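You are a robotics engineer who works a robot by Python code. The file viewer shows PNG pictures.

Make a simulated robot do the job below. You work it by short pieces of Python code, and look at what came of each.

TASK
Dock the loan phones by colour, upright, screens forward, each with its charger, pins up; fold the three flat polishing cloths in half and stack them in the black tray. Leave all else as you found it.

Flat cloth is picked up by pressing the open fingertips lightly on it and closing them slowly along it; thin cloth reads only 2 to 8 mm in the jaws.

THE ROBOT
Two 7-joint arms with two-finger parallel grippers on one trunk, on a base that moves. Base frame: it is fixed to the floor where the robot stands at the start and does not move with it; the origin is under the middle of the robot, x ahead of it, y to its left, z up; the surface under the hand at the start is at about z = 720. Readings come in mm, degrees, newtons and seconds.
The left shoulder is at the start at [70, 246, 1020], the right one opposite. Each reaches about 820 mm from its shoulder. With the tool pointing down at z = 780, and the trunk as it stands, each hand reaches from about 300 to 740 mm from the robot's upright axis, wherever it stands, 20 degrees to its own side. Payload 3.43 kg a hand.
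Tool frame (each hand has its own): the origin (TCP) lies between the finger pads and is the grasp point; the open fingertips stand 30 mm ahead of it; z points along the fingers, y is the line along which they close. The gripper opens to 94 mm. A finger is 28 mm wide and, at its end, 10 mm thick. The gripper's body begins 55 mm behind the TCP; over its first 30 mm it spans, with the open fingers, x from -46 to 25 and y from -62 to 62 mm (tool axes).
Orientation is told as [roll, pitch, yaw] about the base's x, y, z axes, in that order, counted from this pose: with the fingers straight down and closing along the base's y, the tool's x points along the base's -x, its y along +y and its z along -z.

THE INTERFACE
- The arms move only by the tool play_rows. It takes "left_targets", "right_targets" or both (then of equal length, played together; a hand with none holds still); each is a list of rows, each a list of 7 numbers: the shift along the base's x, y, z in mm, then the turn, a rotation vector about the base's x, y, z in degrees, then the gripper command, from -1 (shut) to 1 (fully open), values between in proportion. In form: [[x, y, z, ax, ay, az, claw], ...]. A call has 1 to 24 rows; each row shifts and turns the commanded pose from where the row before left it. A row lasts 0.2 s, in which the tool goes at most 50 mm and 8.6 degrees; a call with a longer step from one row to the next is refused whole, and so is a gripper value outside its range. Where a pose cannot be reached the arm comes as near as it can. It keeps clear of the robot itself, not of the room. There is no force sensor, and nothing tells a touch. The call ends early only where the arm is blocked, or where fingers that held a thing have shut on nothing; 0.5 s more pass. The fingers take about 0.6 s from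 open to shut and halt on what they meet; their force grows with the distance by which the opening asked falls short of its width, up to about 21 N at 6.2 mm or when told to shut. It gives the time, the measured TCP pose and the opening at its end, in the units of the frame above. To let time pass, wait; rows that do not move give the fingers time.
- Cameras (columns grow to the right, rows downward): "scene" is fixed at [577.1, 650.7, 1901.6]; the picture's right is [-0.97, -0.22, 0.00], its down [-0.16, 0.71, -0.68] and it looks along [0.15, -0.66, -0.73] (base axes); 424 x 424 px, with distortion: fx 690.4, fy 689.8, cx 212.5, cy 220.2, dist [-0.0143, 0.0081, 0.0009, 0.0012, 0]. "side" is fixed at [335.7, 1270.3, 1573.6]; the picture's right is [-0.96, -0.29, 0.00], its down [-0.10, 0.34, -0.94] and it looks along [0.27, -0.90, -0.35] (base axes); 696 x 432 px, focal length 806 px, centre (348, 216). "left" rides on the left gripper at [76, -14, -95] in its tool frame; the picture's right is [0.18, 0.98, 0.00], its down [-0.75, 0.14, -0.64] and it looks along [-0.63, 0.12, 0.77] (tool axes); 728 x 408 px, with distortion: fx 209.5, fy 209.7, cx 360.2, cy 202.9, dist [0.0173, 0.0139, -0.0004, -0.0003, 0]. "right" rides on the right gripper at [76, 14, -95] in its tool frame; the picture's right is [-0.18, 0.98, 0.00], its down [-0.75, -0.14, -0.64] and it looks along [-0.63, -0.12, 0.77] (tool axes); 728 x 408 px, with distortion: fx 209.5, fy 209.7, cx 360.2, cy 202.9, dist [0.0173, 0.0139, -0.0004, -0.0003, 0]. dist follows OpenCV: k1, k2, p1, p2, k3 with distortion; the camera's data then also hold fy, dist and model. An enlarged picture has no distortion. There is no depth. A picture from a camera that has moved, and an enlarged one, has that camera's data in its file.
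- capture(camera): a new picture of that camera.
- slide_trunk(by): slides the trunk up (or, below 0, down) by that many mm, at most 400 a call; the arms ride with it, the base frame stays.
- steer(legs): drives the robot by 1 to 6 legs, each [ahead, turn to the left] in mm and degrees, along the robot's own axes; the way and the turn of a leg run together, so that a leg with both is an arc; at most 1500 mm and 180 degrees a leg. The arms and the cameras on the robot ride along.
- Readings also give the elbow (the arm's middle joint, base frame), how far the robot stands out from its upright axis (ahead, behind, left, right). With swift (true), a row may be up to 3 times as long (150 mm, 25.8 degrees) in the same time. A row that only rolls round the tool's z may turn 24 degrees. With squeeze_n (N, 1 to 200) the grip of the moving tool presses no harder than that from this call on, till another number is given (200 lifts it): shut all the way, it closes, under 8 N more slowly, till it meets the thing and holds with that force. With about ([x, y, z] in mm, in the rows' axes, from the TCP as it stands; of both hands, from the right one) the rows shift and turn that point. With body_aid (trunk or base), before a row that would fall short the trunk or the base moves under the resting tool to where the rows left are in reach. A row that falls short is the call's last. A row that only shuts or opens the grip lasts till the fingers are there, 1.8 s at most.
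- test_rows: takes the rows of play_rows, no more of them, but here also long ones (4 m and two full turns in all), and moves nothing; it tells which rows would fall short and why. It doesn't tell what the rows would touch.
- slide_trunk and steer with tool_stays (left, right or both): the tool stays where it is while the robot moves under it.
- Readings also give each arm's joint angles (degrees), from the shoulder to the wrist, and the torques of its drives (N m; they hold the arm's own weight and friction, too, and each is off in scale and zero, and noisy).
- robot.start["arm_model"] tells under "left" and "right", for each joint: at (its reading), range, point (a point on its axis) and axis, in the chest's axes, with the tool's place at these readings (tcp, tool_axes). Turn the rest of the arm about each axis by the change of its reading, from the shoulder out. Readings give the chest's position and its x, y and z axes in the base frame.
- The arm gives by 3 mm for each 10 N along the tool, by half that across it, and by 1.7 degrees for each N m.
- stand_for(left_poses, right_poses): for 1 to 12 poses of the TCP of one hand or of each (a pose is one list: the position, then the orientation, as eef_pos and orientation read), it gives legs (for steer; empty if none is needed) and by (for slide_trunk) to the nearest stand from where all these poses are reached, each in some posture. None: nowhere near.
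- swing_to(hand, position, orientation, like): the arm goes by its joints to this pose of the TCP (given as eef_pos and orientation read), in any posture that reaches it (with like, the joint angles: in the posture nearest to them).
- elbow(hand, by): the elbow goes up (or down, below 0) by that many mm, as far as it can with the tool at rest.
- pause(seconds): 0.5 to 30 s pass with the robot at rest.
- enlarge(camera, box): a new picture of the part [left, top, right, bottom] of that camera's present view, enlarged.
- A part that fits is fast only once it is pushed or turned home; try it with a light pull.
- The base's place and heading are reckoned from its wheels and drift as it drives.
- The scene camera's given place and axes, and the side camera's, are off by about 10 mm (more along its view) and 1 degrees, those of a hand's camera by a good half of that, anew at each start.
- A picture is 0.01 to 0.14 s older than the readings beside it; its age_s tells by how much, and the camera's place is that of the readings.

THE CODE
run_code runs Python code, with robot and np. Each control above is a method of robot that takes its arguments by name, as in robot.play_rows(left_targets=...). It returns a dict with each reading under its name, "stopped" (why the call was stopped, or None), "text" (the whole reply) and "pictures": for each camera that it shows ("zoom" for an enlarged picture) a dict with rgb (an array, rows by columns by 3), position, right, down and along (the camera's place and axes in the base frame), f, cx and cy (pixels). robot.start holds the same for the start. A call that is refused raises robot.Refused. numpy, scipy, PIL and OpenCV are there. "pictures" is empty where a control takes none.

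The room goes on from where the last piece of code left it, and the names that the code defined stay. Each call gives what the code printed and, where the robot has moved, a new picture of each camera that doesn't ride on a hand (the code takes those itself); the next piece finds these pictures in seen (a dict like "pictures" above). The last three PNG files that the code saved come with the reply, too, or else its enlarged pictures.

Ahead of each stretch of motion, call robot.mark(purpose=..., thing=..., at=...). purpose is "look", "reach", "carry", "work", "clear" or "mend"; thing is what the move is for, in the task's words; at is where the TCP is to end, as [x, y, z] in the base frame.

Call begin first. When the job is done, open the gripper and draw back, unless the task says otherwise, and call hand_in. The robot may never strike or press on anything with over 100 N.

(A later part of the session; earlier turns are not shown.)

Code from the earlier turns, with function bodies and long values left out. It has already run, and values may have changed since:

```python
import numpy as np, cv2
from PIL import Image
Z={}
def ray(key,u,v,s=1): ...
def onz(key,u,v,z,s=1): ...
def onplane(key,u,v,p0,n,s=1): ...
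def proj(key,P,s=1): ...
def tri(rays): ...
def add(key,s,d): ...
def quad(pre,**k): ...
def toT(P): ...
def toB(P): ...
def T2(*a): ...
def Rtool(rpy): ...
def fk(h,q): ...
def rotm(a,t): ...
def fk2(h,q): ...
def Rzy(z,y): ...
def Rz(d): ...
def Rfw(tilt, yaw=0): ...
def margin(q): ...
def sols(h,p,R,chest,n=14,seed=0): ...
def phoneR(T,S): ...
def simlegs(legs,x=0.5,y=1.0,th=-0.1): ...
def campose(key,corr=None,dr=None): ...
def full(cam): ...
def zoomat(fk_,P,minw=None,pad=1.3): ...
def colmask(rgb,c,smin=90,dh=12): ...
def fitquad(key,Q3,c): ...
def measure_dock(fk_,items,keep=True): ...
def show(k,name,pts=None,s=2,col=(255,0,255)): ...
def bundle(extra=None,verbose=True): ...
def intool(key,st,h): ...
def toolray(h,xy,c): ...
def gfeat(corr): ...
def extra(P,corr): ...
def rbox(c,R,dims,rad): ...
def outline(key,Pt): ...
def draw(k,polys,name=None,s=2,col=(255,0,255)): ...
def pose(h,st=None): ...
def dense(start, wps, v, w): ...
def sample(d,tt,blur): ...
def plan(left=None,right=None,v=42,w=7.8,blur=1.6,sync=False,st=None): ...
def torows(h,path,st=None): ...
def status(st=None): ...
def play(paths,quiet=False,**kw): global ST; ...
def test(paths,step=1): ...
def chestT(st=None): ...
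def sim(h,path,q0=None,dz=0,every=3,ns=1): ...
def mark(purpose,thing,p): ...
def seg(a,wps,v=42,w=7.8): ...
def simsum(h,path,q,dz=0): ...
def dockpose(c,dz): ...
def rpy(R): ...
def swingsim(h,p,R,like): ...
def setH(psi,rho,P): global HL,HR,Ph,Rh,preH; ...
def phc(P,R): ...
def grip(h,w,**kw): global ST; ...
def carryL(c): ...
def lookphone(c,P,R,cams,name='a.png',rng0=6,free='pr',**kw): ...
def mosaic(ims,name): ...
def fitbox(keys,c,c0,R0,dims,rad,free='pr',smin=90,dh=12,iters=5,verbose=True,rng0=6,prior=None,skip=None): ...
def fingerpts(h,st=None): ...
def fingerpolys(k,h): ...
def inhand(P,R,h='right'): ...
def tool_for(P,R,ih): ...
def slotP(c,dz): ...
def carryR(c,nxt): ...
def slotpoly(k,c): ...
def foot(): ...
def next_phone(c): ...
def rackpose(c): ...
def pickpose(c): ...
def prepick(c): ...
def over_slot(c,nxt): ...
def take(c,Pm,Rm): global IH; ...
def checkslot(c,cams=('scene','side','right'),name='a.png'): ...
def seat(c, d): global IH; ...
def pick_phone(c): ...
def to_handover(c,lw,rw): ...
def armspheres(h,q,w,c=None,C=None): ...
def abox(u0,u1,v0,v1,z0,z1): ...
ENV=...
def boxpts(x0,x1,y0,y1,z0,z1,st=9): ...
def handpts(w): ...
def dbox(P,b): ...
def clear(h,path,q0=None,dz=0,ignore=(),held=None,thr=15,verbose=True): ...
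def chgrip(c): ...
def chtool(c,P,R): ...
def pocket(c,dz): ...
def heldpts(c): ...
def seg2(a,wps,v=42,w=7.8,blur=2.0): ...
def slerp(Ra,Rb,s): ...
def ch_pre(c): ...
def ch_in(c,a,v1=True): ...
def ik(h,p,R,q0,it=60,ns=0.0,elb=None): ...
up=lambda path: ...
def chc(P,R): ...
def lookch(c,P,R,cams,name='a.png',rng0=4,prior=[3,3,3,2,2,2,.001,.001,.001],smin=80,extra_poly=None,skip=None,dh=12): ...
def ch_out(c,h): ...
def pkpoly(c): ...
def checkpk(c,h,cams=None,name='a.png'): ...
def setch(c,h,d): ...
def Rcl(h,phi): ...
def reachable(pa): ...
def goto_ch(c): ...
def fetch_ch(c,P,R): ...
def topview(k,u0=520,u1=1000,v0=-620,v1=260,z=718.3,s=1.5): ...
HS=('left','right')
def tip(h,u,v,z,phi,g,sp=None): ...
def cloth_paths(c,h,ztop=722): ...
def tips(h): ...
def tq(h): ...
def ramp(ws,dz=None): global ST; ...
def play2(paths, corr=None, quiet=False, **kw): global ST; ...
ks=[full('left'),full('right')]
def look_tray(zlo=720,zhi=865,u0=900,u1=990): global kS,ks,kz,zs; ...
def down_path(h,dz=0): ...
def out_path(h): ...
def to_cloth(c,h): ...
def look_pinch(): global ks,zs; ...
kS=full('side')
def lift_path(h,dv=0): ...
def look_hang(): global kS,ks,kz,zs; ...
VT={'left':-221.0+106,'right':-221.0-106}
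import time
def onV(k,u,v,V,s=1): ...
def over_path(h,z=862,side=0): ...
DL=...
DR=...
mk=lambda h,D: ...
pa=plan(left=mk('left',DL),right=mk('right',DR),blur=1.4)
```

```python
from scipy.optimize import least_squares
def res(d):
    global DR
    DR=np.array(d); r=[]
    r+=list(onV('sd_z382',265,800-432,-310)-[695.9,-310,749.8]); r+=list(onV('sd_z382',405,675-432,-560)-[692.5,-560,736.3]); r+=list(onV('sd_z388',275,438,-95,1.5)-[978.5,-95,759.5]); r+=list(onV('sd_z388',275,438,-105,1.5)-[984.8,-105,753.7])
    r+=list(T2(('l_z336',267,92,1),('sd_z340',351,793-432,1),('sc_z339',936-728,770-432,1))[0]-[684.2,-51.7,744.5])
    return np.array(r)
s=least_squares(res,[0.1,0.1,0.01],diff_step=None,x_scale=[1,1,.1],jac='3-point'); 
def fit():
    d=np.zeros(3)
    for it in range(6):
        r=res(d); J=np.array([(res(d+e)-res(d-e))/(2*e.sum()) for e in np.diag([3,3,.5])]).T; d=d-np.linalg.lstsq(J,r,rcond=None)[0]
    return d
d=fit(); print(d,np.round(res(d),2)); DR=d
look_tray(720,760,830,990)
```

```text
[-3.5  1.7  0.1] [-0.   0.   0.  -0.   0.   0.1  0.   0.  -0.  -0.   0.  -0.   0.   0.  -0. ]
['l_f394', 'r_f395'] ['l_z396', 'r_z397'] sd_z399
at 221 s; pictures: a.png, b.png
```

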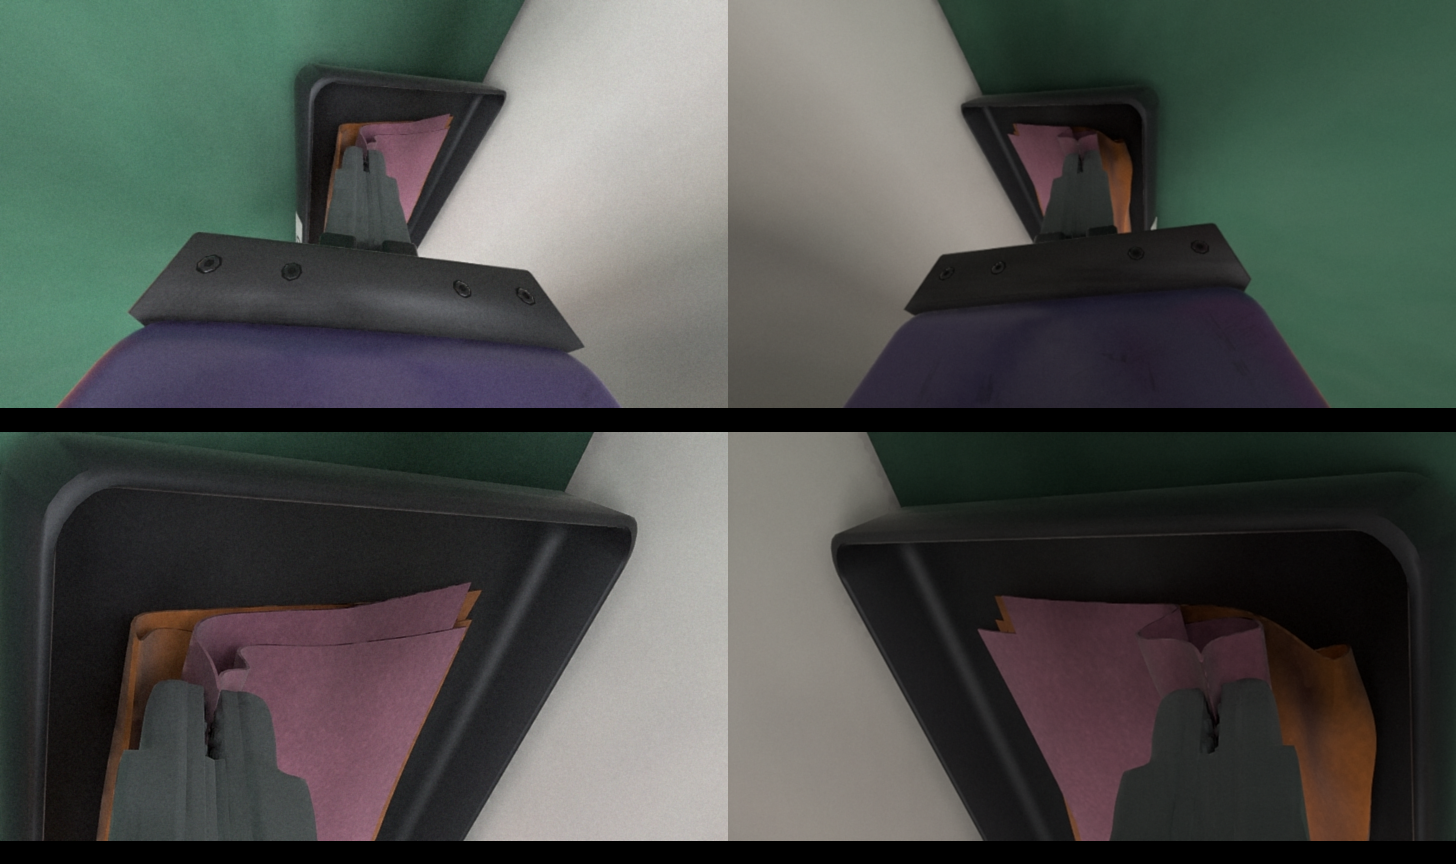

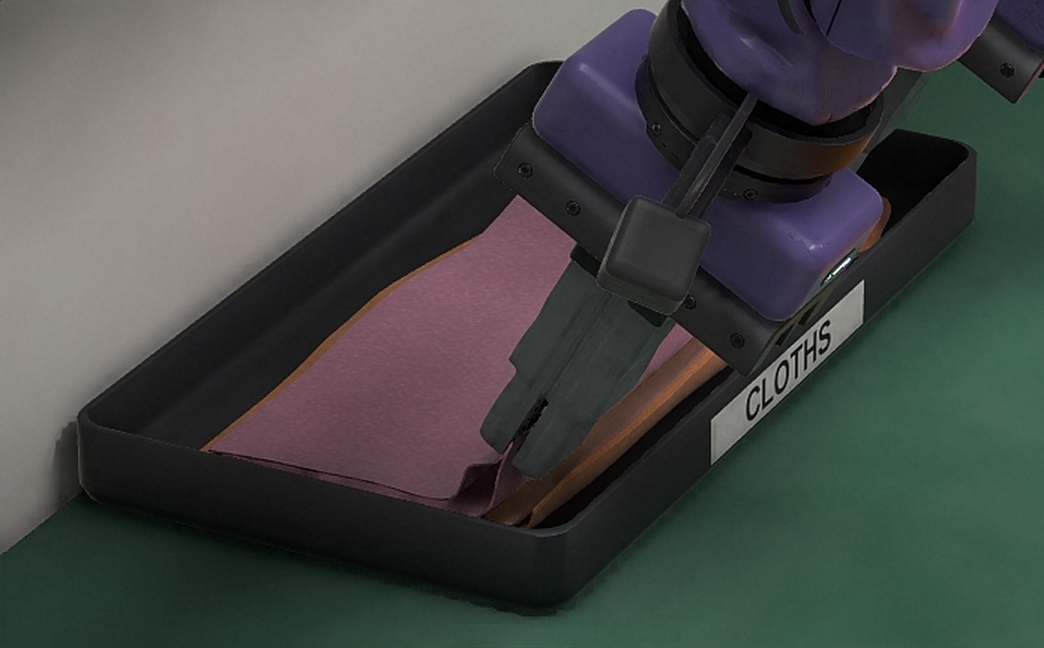

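```python
for n,k,u,v in [('L low','l_z396',470,583-432),('L up','l_z396',466,628-432),('R up','r_z397',1003-728,596-432),('R low','r_z397',978-728,629-432)]: print(n,toT(onz(k,u,v,728)))
pa=plan(left=[tip('left',847,VT['left'],752,23,0,-3)],right=[tip('right',846,VT['right'],752,23,0,-3)],blur=1.0)
for h in HS:
    clear(h,pa[h],thr=30); p,R,g=pa[h][-1]; print([round(dbox(p+handpts(w)@R.T,ENV['trayF']).min(),1) for w in (2,12,16)])
mark('carry','pink polishing cloth',pa['left'][-1][0])
ok=reachable(pa) and play2(pa)
look_tray(720,760,830,990)
```

```text
L low [949.9 -86.3 728. ]
L up [957.3 -99.4 728. ]
R up [ 945.  -349.2  728. ]
R low [ 962.1 -338.8  728. ]
  left 4 rows; min [104.  14.  51.  82. -92. -59.  -2.] max [104.  15.  54.  86. -80. -54.   7.] dq 4.0 err 0.0
     close: [('trayF', 'hand', 11, 3), ('tray0', 'hand', 23, 0), ('table', 'hand', 26, 0)]
[np.float64(9.9), np.float64(5.3), np.float64(3.4)]
  right 4 rows; min [ 81.  38.  82.  92.  34.  73. 129.] max [ 82.  38.  84.  92.  40.  79. 136.] dq 2.0 err 0.0
     close: [('trayF', 'hand', 10, 3), ('tray0', 'hand', 23, 0), ('table', 'hand', 26, 0), ('trayR', 'hand', 27, 3)]
[np.float64(8.9), np.float64(4.3), np.float64(2.4)]
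left 4 rows; error [ 0.1  0.1 -0.7] [0.1, 0.1, -0.06]
right 4 rows; error [ 0.4 -0.1  0.3] [0.0, 0.3, -0.06]
left [ 835.3 -114.9  778.9] z [0.389, 0.001, -0.921] y [0.921, -0.002, 0.389] w 2.1 q [103, 15, 54, 82, -80, -60, -2] elb [ 579.  121. 1108.]
right [ 834.7 -327.1  779.9] z [0.386, -0.0, -0.923] y [-0.923, 0.001, -0.386] w 2.1 q [83, 38, 82, 92, 42, 78, 130] elb [ 551. -579. 1029.]
t 222.3 chest z 1061.3 stopped None
['l_f400', 'r_f401'] ['l_z402', 'r_z403'] sd_z405
at 222 s; pictures: scene, side, a.png, b.png
```

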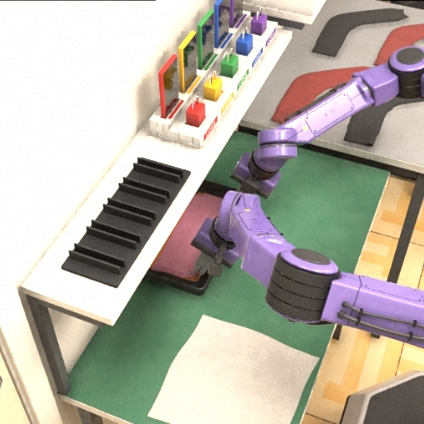

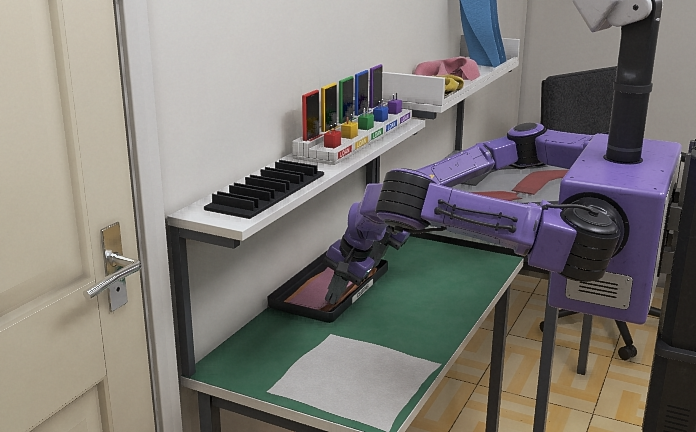

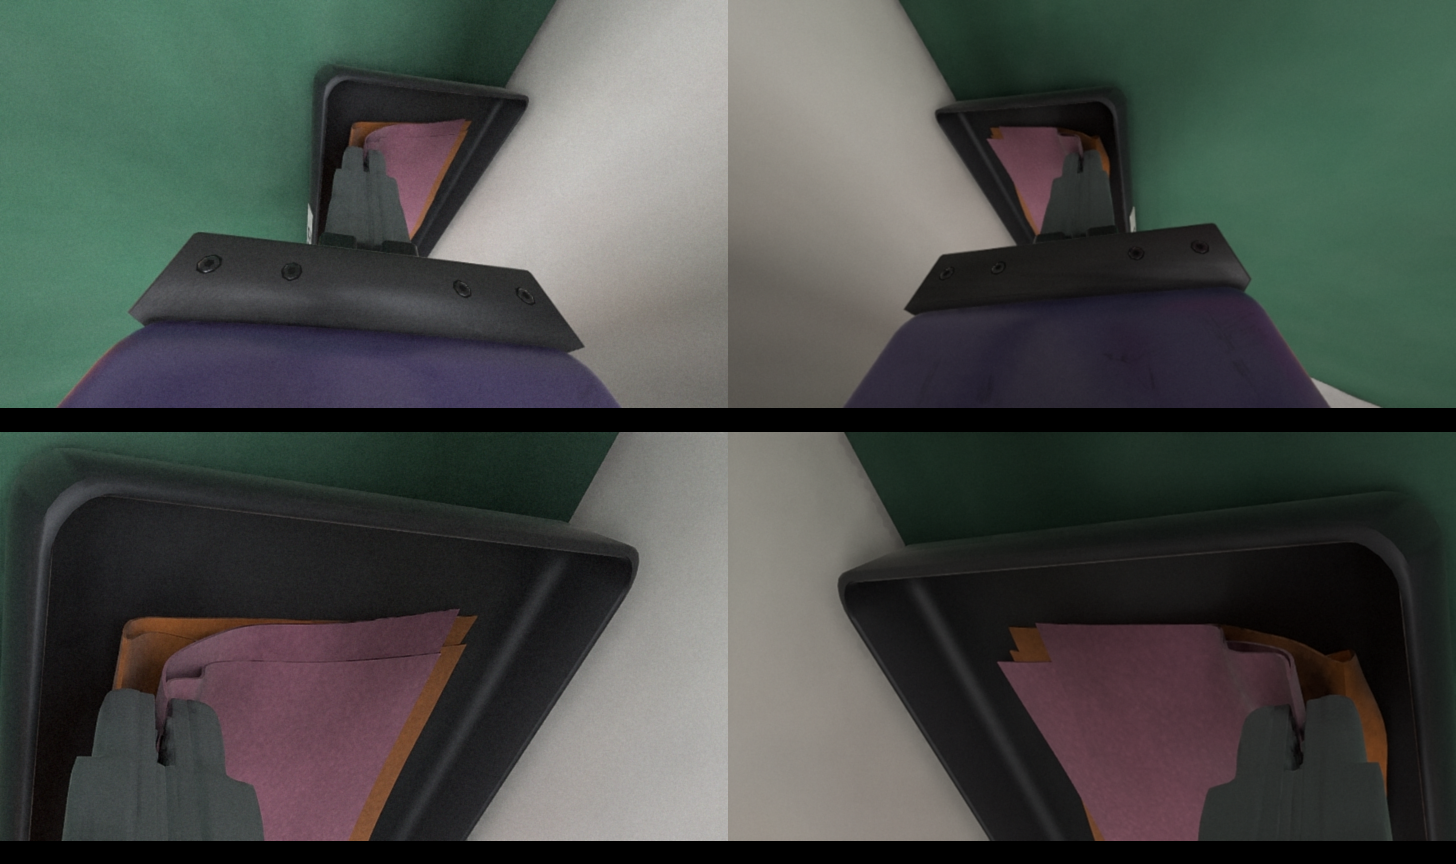

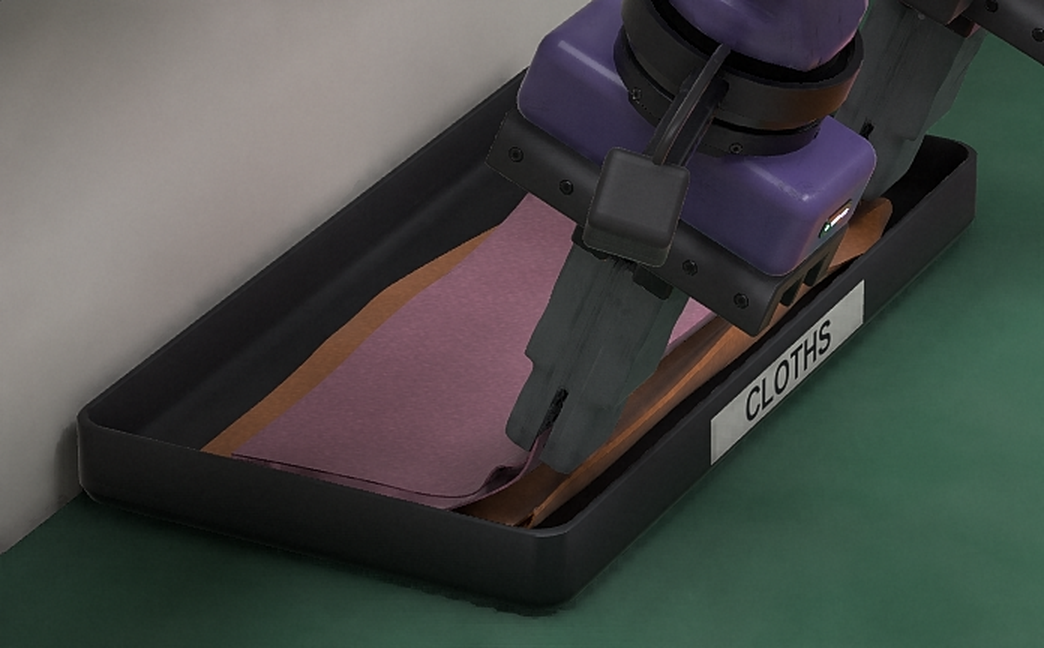

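```python
for n,k,u,v in [('L low','l_z402',458,609-432),('L up','l_z402',443,653-432),('R up','r_z403',1036-728,624-432),('R low','r_z403',997-728,661-432),('orange L low','l_z402',476,617-432),('orange R up','r_z403',1009-728,627-432)]: print(n,toT(onz(k,u,v,727)),toT(onz(k,u,v,724)))
zs2=[zoomat(k,toB(np.array([[a,tips(h)[1]+s*b,c] for a in(835,900) for b in (10,35) for c in (722,755)])),pad=1.1) for k,h,s in zip(ks,HS,(1,-1))]
kz2=zoomat(kS,toB(np.array([[a,b,c] for a in(830,900) for b in (-110,-85) for c in (720,760)])),pad=1.05)
kC=full('scene'); kc=zoomat(kC,toB(np.array([[a,b,c] for a in(820,990) for b in (-370,-60) for c in (718,750)])),pad=1.05)
mosaic([Z[k]['rgb'] for k in zs2+[kz2,kc]],'a.png'); print(zs2,kz2,kc)
```

```text
L low [949.2 -87.4 727. ] [953.  -88.4 724. ]
L up [ 952.1 -100.4  727. ] [ 955.9 -101.8  724. ]
R up [ 938.2 -349.1  727. ] [ 941.7 -347.9  724. ]
R low [ 961.4 -338.   727. ] [ 965.3 -336.6  724. ]
orange L low [958.2 -89.4 727. ] [962.1 -90.4 724. ]
orange R up [ 949.3 -348.4  727. ] [ 953.  -347.2  724. ]
['l_z406', 'r_z407'] sd_z408 sc_z410
at 222 s; pictures: a.png
```

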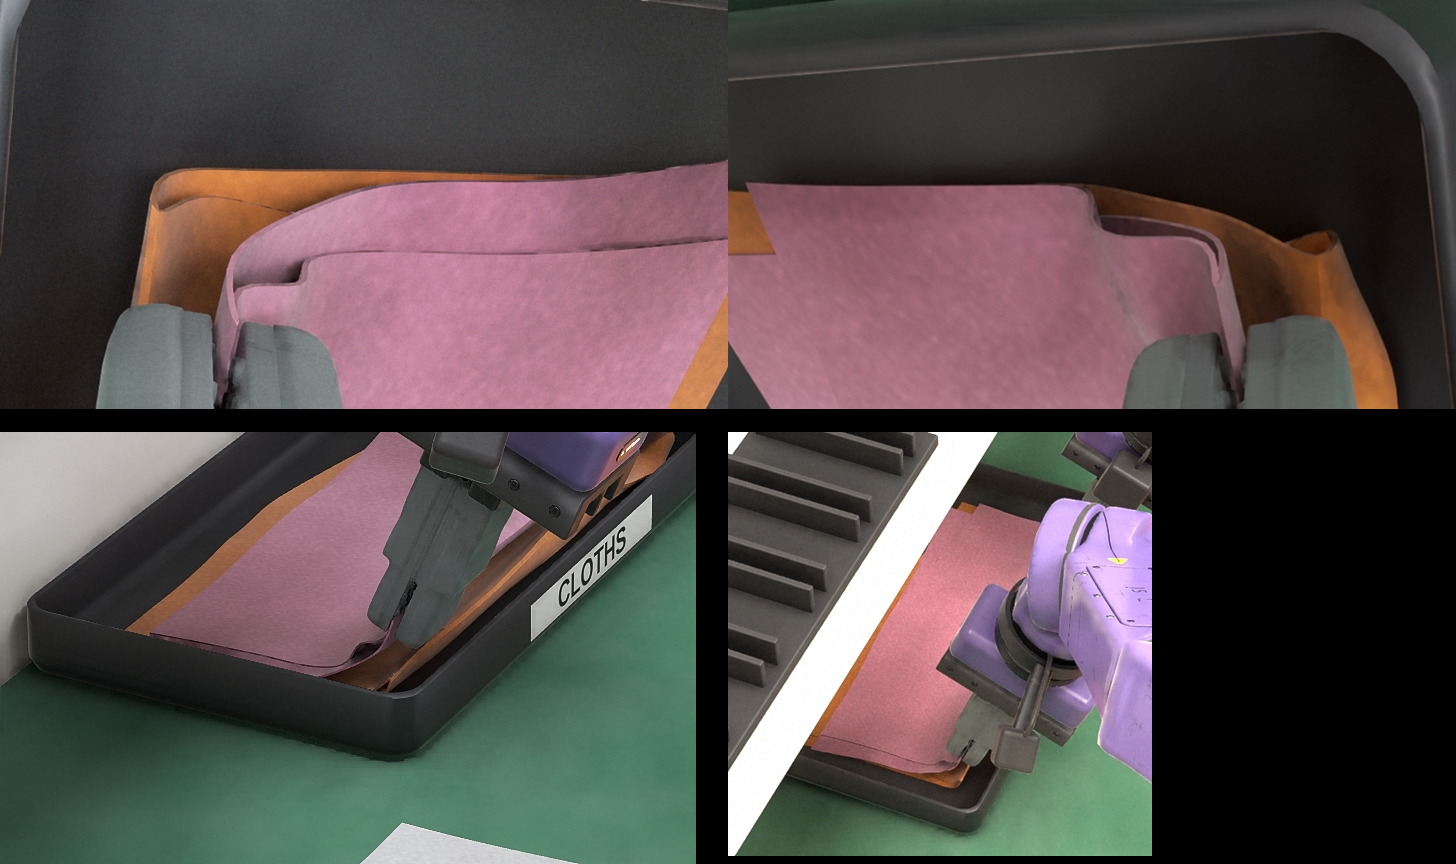

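```python
pa=plan(left=[tip('left',859,VT['left'],749,38,0,-6)],right=[tip('right',878,VT['right'],753,48,0,-6)],blur=1.0)
for h in HS: clear(h,pa[h],thr=30)
mark('mend','pink polishing cloth (even the fold)',pa['right'][-1][0])
ok=reachable(pa) and play2(pa)
look_tray(720,760,830,990)
```

```text
left 7 rows; min [ 103.   14.   49.   82. -108.  -60.   -2.] max [104.  15.  54.  90. -80. -55.  21.] dq 5.0 err 0.0
     close: [('trayF', 'hand', 11, 0), ('tray0', 'hand', 22, 6), ('table', 'hand', 25, 6)]
  right 7 rows; min [ 69.  38.  82.  92.   5.  70. 130.] max [ 83.  42.  89.  99.  42.  78. 149.] dq 7.0 err 0.0
     close: [('trayF', 'hand', 12, 0), ('tray0', 'hand', 25, 6), ('trayR', 'hand', 27, 1), ('table', 'hand', 28, 6)]
left 7 rows; error [ 1.  -0.7  1. ] [-0.2, -0.1, -0.06]
right 7 rows; error [ 0.3 -0.4  0.3] [0.2, 0.0, 0.14]
left [ 841.6 -115.7  773.6] z [0.617, -0.003, -0.787] y [0.787, 0.001, 0.617] w 2.1 q [105, 14, 48, 90, -108, -54, 21] elb [ 577.  118. 1116.]
right [ 856.  -327.4  773.4] z [0.743, 0.004, -0.669] y [-0.669, 0.001, -0.743] w 2.1 q [78, 41, 79, 99, 8, 67, 156] elb [ 537. -594. 1005.]
t 224.2 chest z 1061.3 stopped None
['l_f411', 'r_f412'] ['l_z413', 'r_z414'] sd_z416
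at 224 s; pictures: scene, side, a.png, b.png
```

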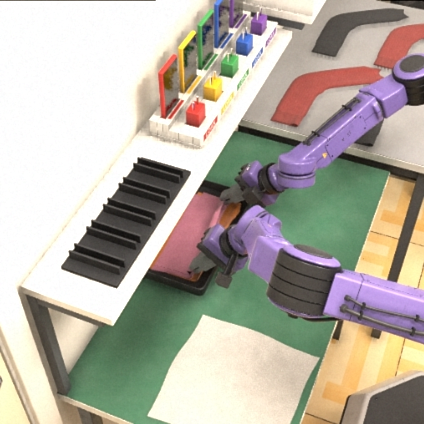

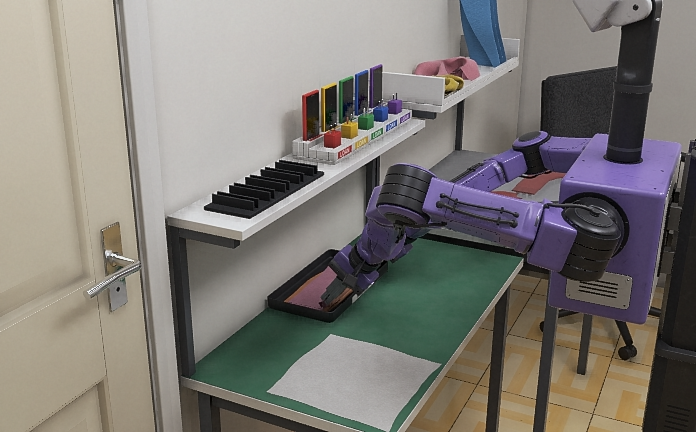

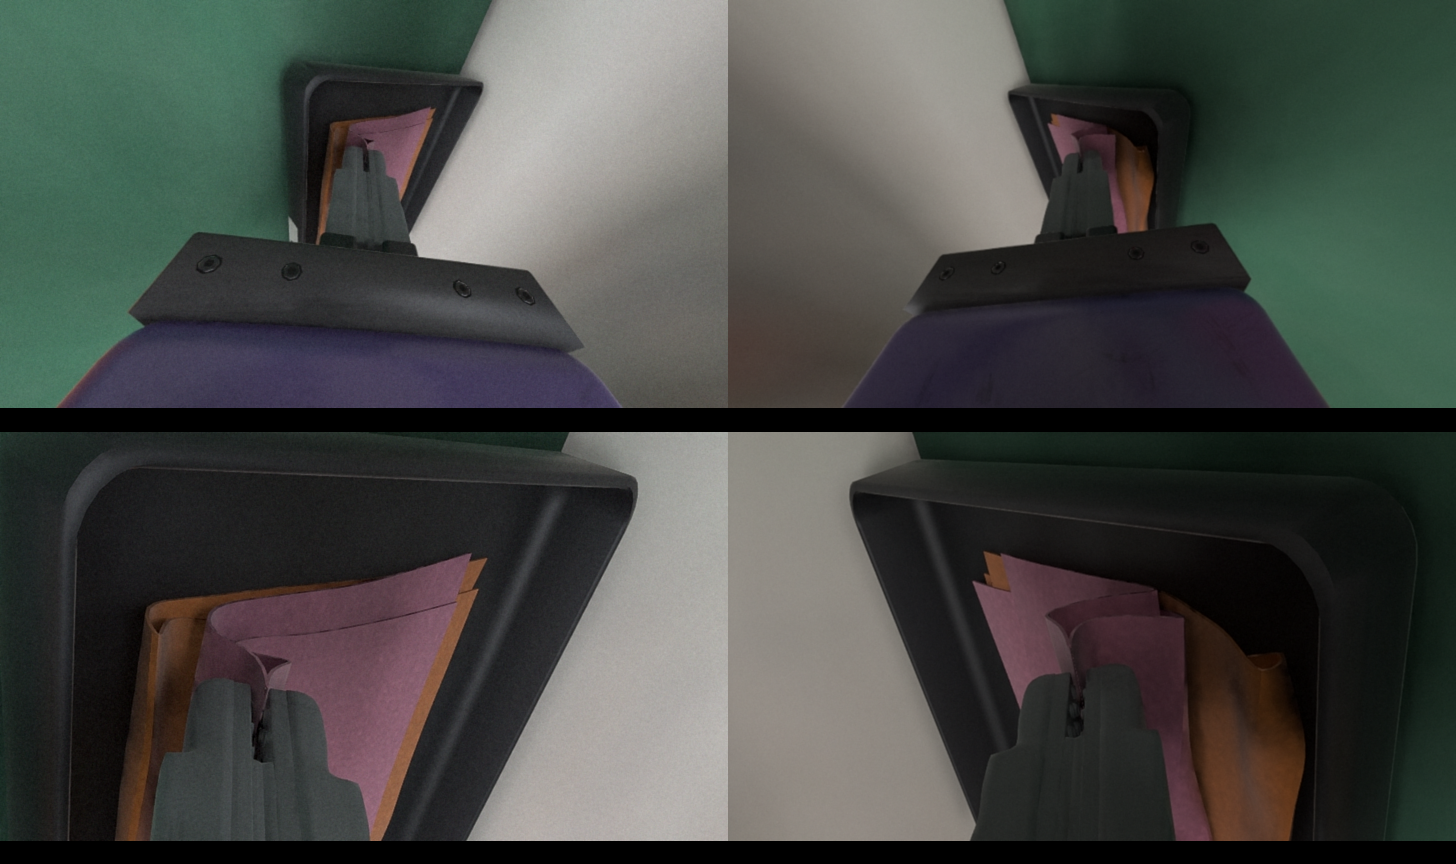

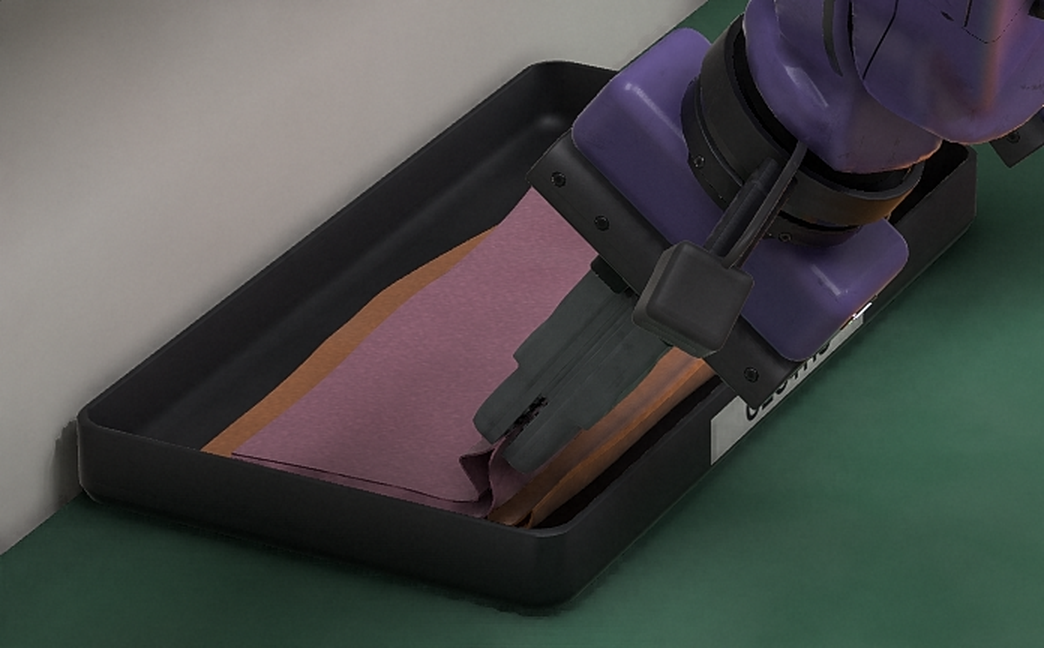

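```python
mk=lambda h,D:[tip(h,u,VT[h],z,f,0,-t) for u,z,f,t in D]
pl_=[(897,792,51,3.0),(936,836,59,3.0),(956,842,60,2.0)]; pr_=[(903,795,55,3.0),(937,833,60,3.0),(957,835,60,2.0)]
pa=plan(left=mk('left',pl_),right=mk('right',pr_),blur=1.6)
for h in HS: clear(h,pa[h],thr=30)
mark('mend','pink polishing cloth (even the fold)',pa['right'][-1][0])
ok=reachable(pa) and play2(pa)
time.sleep(1.0)
look_tray(720,850)
```

```text
left 10 rows; min [ 105.   11.   48.   81. -128.  -57.   21.] max [ 107.   14.   48.   90. -108.  -54.   35.] dq 5.0 err 0.0
     close: [('trayF', 'hand', 21, 0), ('tray0', 'hand', 27, 0), ('wall', 'hand', 29, 9)]
  right 10 rows; min [ 66.  36.  79.  89.  -3.  66. 142.] max [ 78.  42. 104.  99.   8.  70. 156.] dq 3.0 err 0.0
     close: [('trayR', 'hand', 27, 0), ('wall', 'hand', 28, 9), ('trayF', 'hand', 28, 0), ('tray0', 'hand', 29, 0)]
left 10 rows; error [-0.6  0.1 -1. ] [0.0, -0.2, 0.24]
right 10 rows; error [ 0.1  0.2 -0.1] [-0.1, -0.2, -0.16]
left [ 929.4 -114.9  856. ] z [0.868, 0.004, -0.497] y [0.497, 0.002, 0.868] w 2.1 q [106, 12, 49, 81, -128, -55, 33] elb [ 578.  105. 1122.]
right [ 931.1 -326.8  849.9] z [0.868, -0.003, -0.497] y [-0.497, -0.0, -0.868] w 2.1 q [81, 37, 83, 89, 4, 62, 156] elb [ 552. -574. 1020.]
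t 226.6 chest z 1061.8 stopped None
['l_f417', 'r_f418'] ['l_z419', 'r_z420'] sd_z422
at 228 s; pictures: scene, side, a.png, b.png
```

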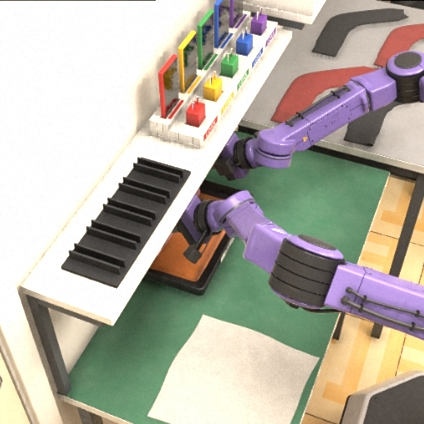

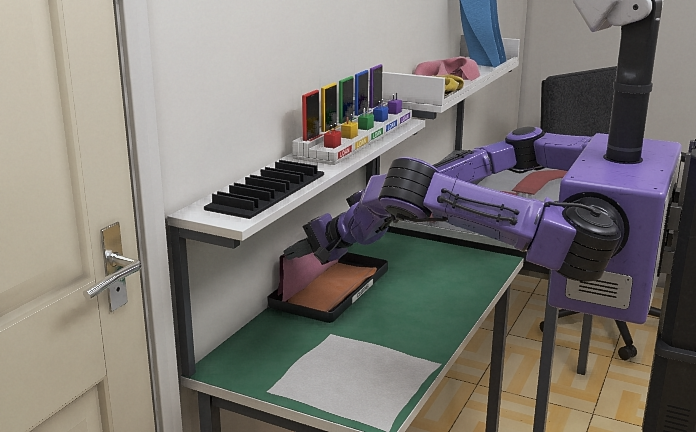

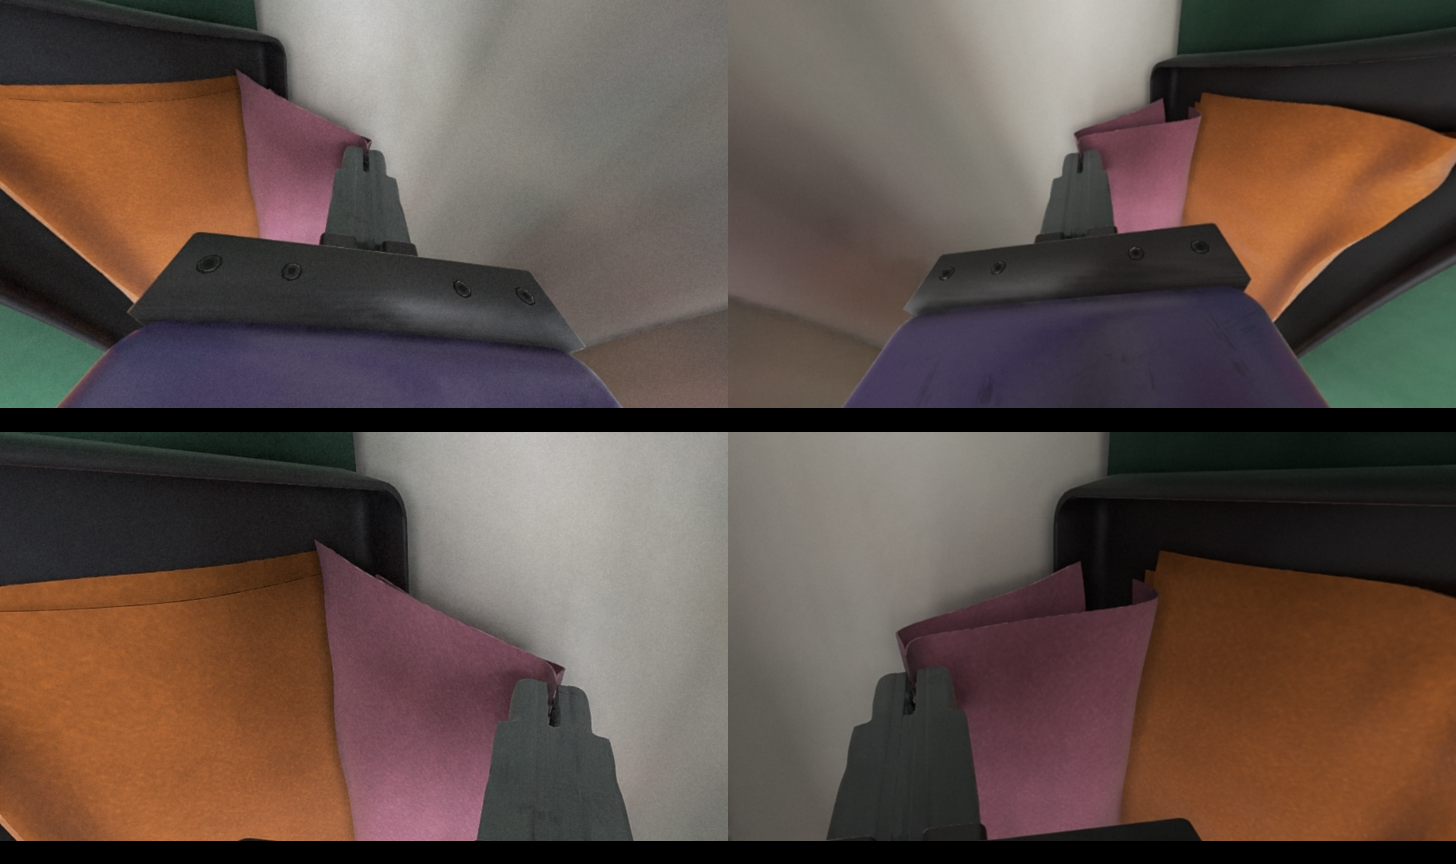

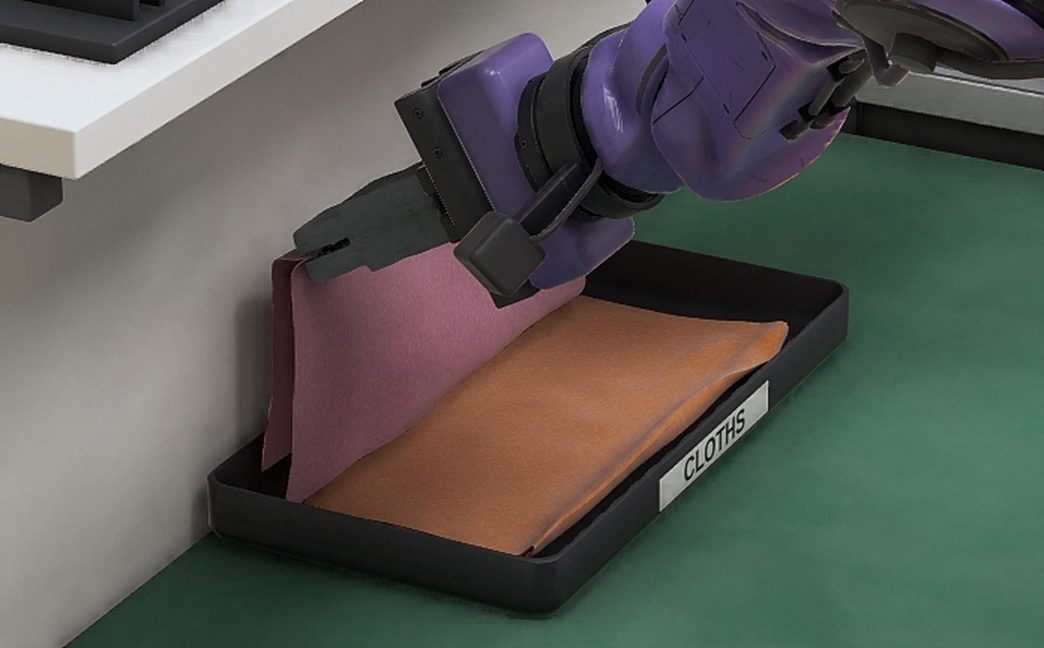

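```python
print('near-left',toT(onz('l_z419',315,540-432,724)),'far-left',T2(('l_z419',378,573-432,1),('sd_z422',262,472,1.5)))
print('near-right',toT(onz('r_z420',1133-728,578-432,724)),'bend',toT(onz('r_z420',1158-728,597-432,729)))
for z in (730,735,740,745): print('far-right',toT(onz('r_z420',1080-728,562-432,z)))
print([tips(h) for h in HS])
```

```text
near-left [960.5 -86.5 724. ] far-left (array([978.1, -96.6, 736.9]), array([0.9, 0.9]))
near-right [ 967.  -334.7  724. ] bend [ 950.3 -331.6  729. ]
far-right [ 991.2 -339.7  730. ]
far-right [ 986.2 -341.8  735. ]
far-right [ 981.1 -343.8  740. ]
far-right [ 976.1 -345.8  745. ]
[array([ 955.4, -114.7,  841.1]), array([ 957.2, -326.9,  835. ])]
at 228 s; pictures: none, as the robot has not moved
```

```python
pl_=[(938,824,60,2.2),(907,795,54,2.8),(882,770,44,2.5),(864,753,36,2),(855,747,32,1.3)]
pr_=[(951,814,60,2.2),(926,789,55,2.8),(902,767,47,2.5),(882,753,40,2),(871,748,36,1.3)]
pa=plan(left=mk('left',pl_),right=mk('right',pr_),blur=1.2)
for h in HS: clear(h,pa[h],thr=30)
mark('carry','pink polishing cloth',pa['right'][-1][0])
ok=reachable(pa) and play2(pa)
look_tray(720,760,830,990)
```

```text
left 12 rows; min [ 106.   12.   46.   81. -130.  -57.   12.] max [107.  12.  49.  89. -95. -51.  38.] dq 6.0 err 0.0
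     close: [('trayF', 'hand', 14, 11), ('tray0', 'hand', 21, 11), ('table', 'hand', 24, 11)]
  right 12 rows; min [ 65.  37.  83.  89.  -1.  62. 131.] max [ 81.  39. 100.  94.  16.  78. 156.] dq 3.0 err 0.0
     close: [('trayF', 'hand', 21, 11), ('tray0', 'hand', 21, 11), ('table', 'hand', 24, 11), ('trayR', 'hand', 27, 10), ('wall', 'hand', 29, 0)]
left 12 rows; error [-0.3  0.1  1.2] [0.1, 0.2, -0.26]
right 12 rows; error [-0.3  0.4 -0.6] [0.1, -0.1, 0.04]
left [ 838.8 -114.9  773.6] z [0.527, -0.001, -0.85] y [0.85, -0.005, 0.527] w 2.1 q [105, 14, 49, 87, -96, -54, 11] elb [ 578.  116. 1118.]
right [ 853.1 -326.6  771.7] z [0.589, 0.002, -0.808] y [-0.808, 0.0, -0.589] w 2.1 q [80, 39, 80, 95, 26, 69, 143] elb [ 546. -584. 1017.]
t 230.7 chest z 1061.9 stopped None
['l_f423', 'r_f424'] ['l_z425', 'r_z426'] sd_z428
at 231 s; pictures: scene, side, a.png, b.png
```

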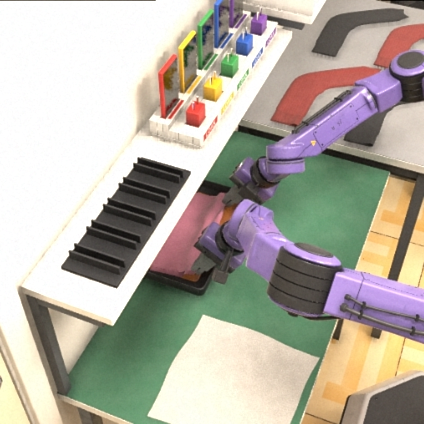

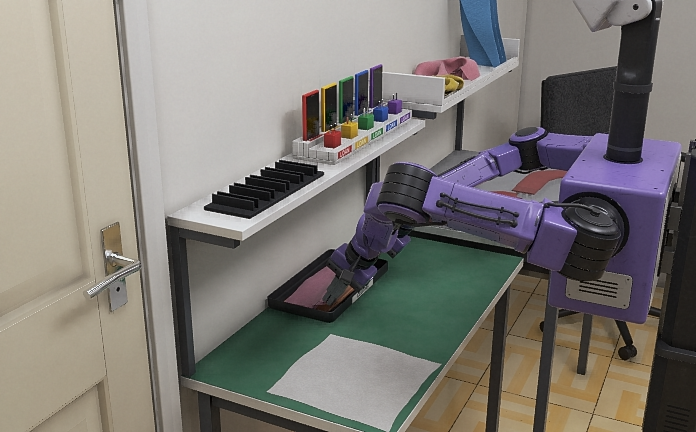

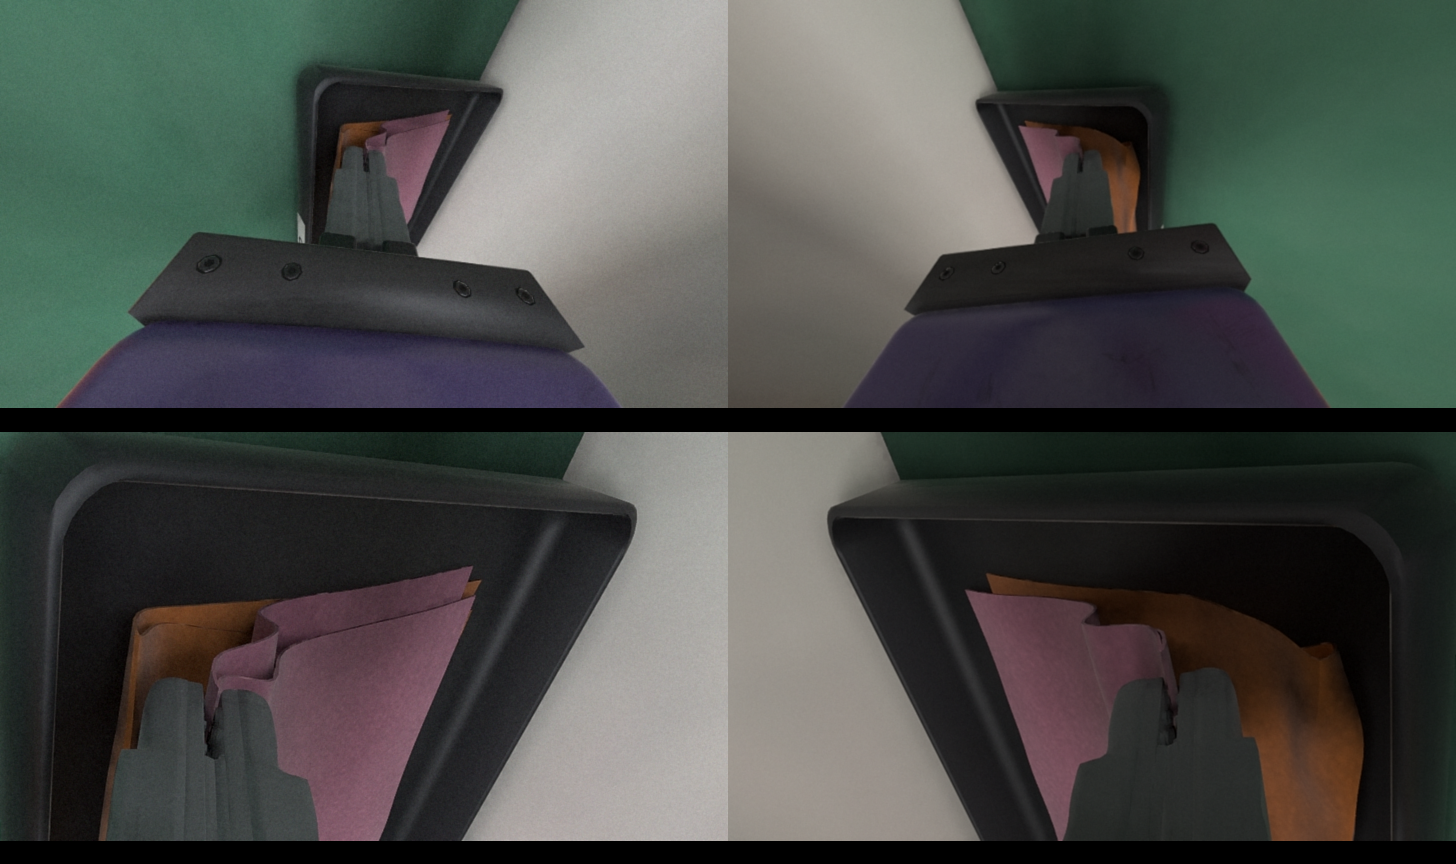

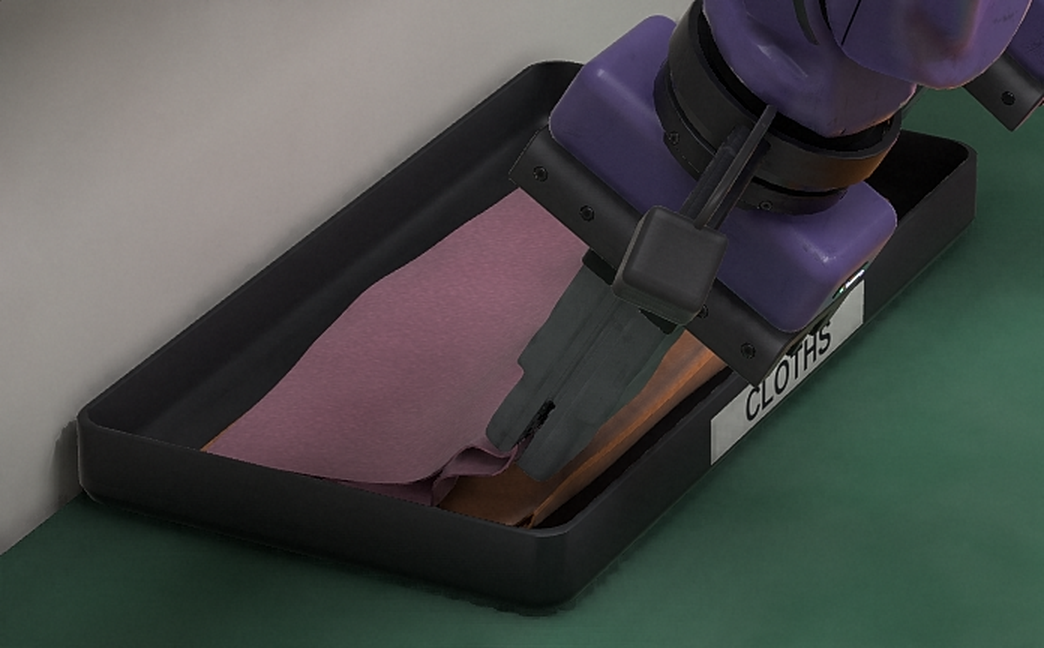

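```python
def enh(im,g=0.55):
    x=im.astype(float)/255; x=x/np.percentile(x,99.5); return (np.clip(x,0,1)**g*255).astype(np.uint8)
za=zoomat(ks[1],toB(np.array([[a,b,c] for a in(870,975) for b in (-335,-350) for c in (722,750)])),pad=1.05)
zb=zoomat(ks[0],toB(np.array([[a,b,c] for a in(855,975) for b in (-85,-105) for c in (722,750)])),pad=1.05)
kz2=zoomat(kS,toB(np.array([[a,b,c] for a in(840,970) for b in (-110,-85) for c in (720,760)])),pad=1.05)
kC=full('scene'); kc=zoomat(kC,toB(np.array([[a,b,c] for a in(830,980) for b in (-360,-280) for c in (718,750)])),pad=1.05)
Image.fromarray(enh(Z[za]['rgb'])).resize((1456,816),Image.LANCZOS).save('a.png')
mosaic([enh(Z[k]['rgb'],.7) for k in [zb,kz2,kc]],'b.png'); print(za,zb,kz2,kc)
for n,k,u,v in [('L low','l_z425',472,566-432),('L up','l_z425',472,597-432),('R up','r_z426',966-728,590-432)]: print(n,toT(onz(k,u,v,727)))
```

```text
r_z429 l_z430 sd_z431 sc_z433
L low [950.9 -84.8 727. ]
L up [957.1 -93.4 727. ]
R up [ 962.8 -343.1  727. ]
at 231 s; pictures: a.png, b.png
```

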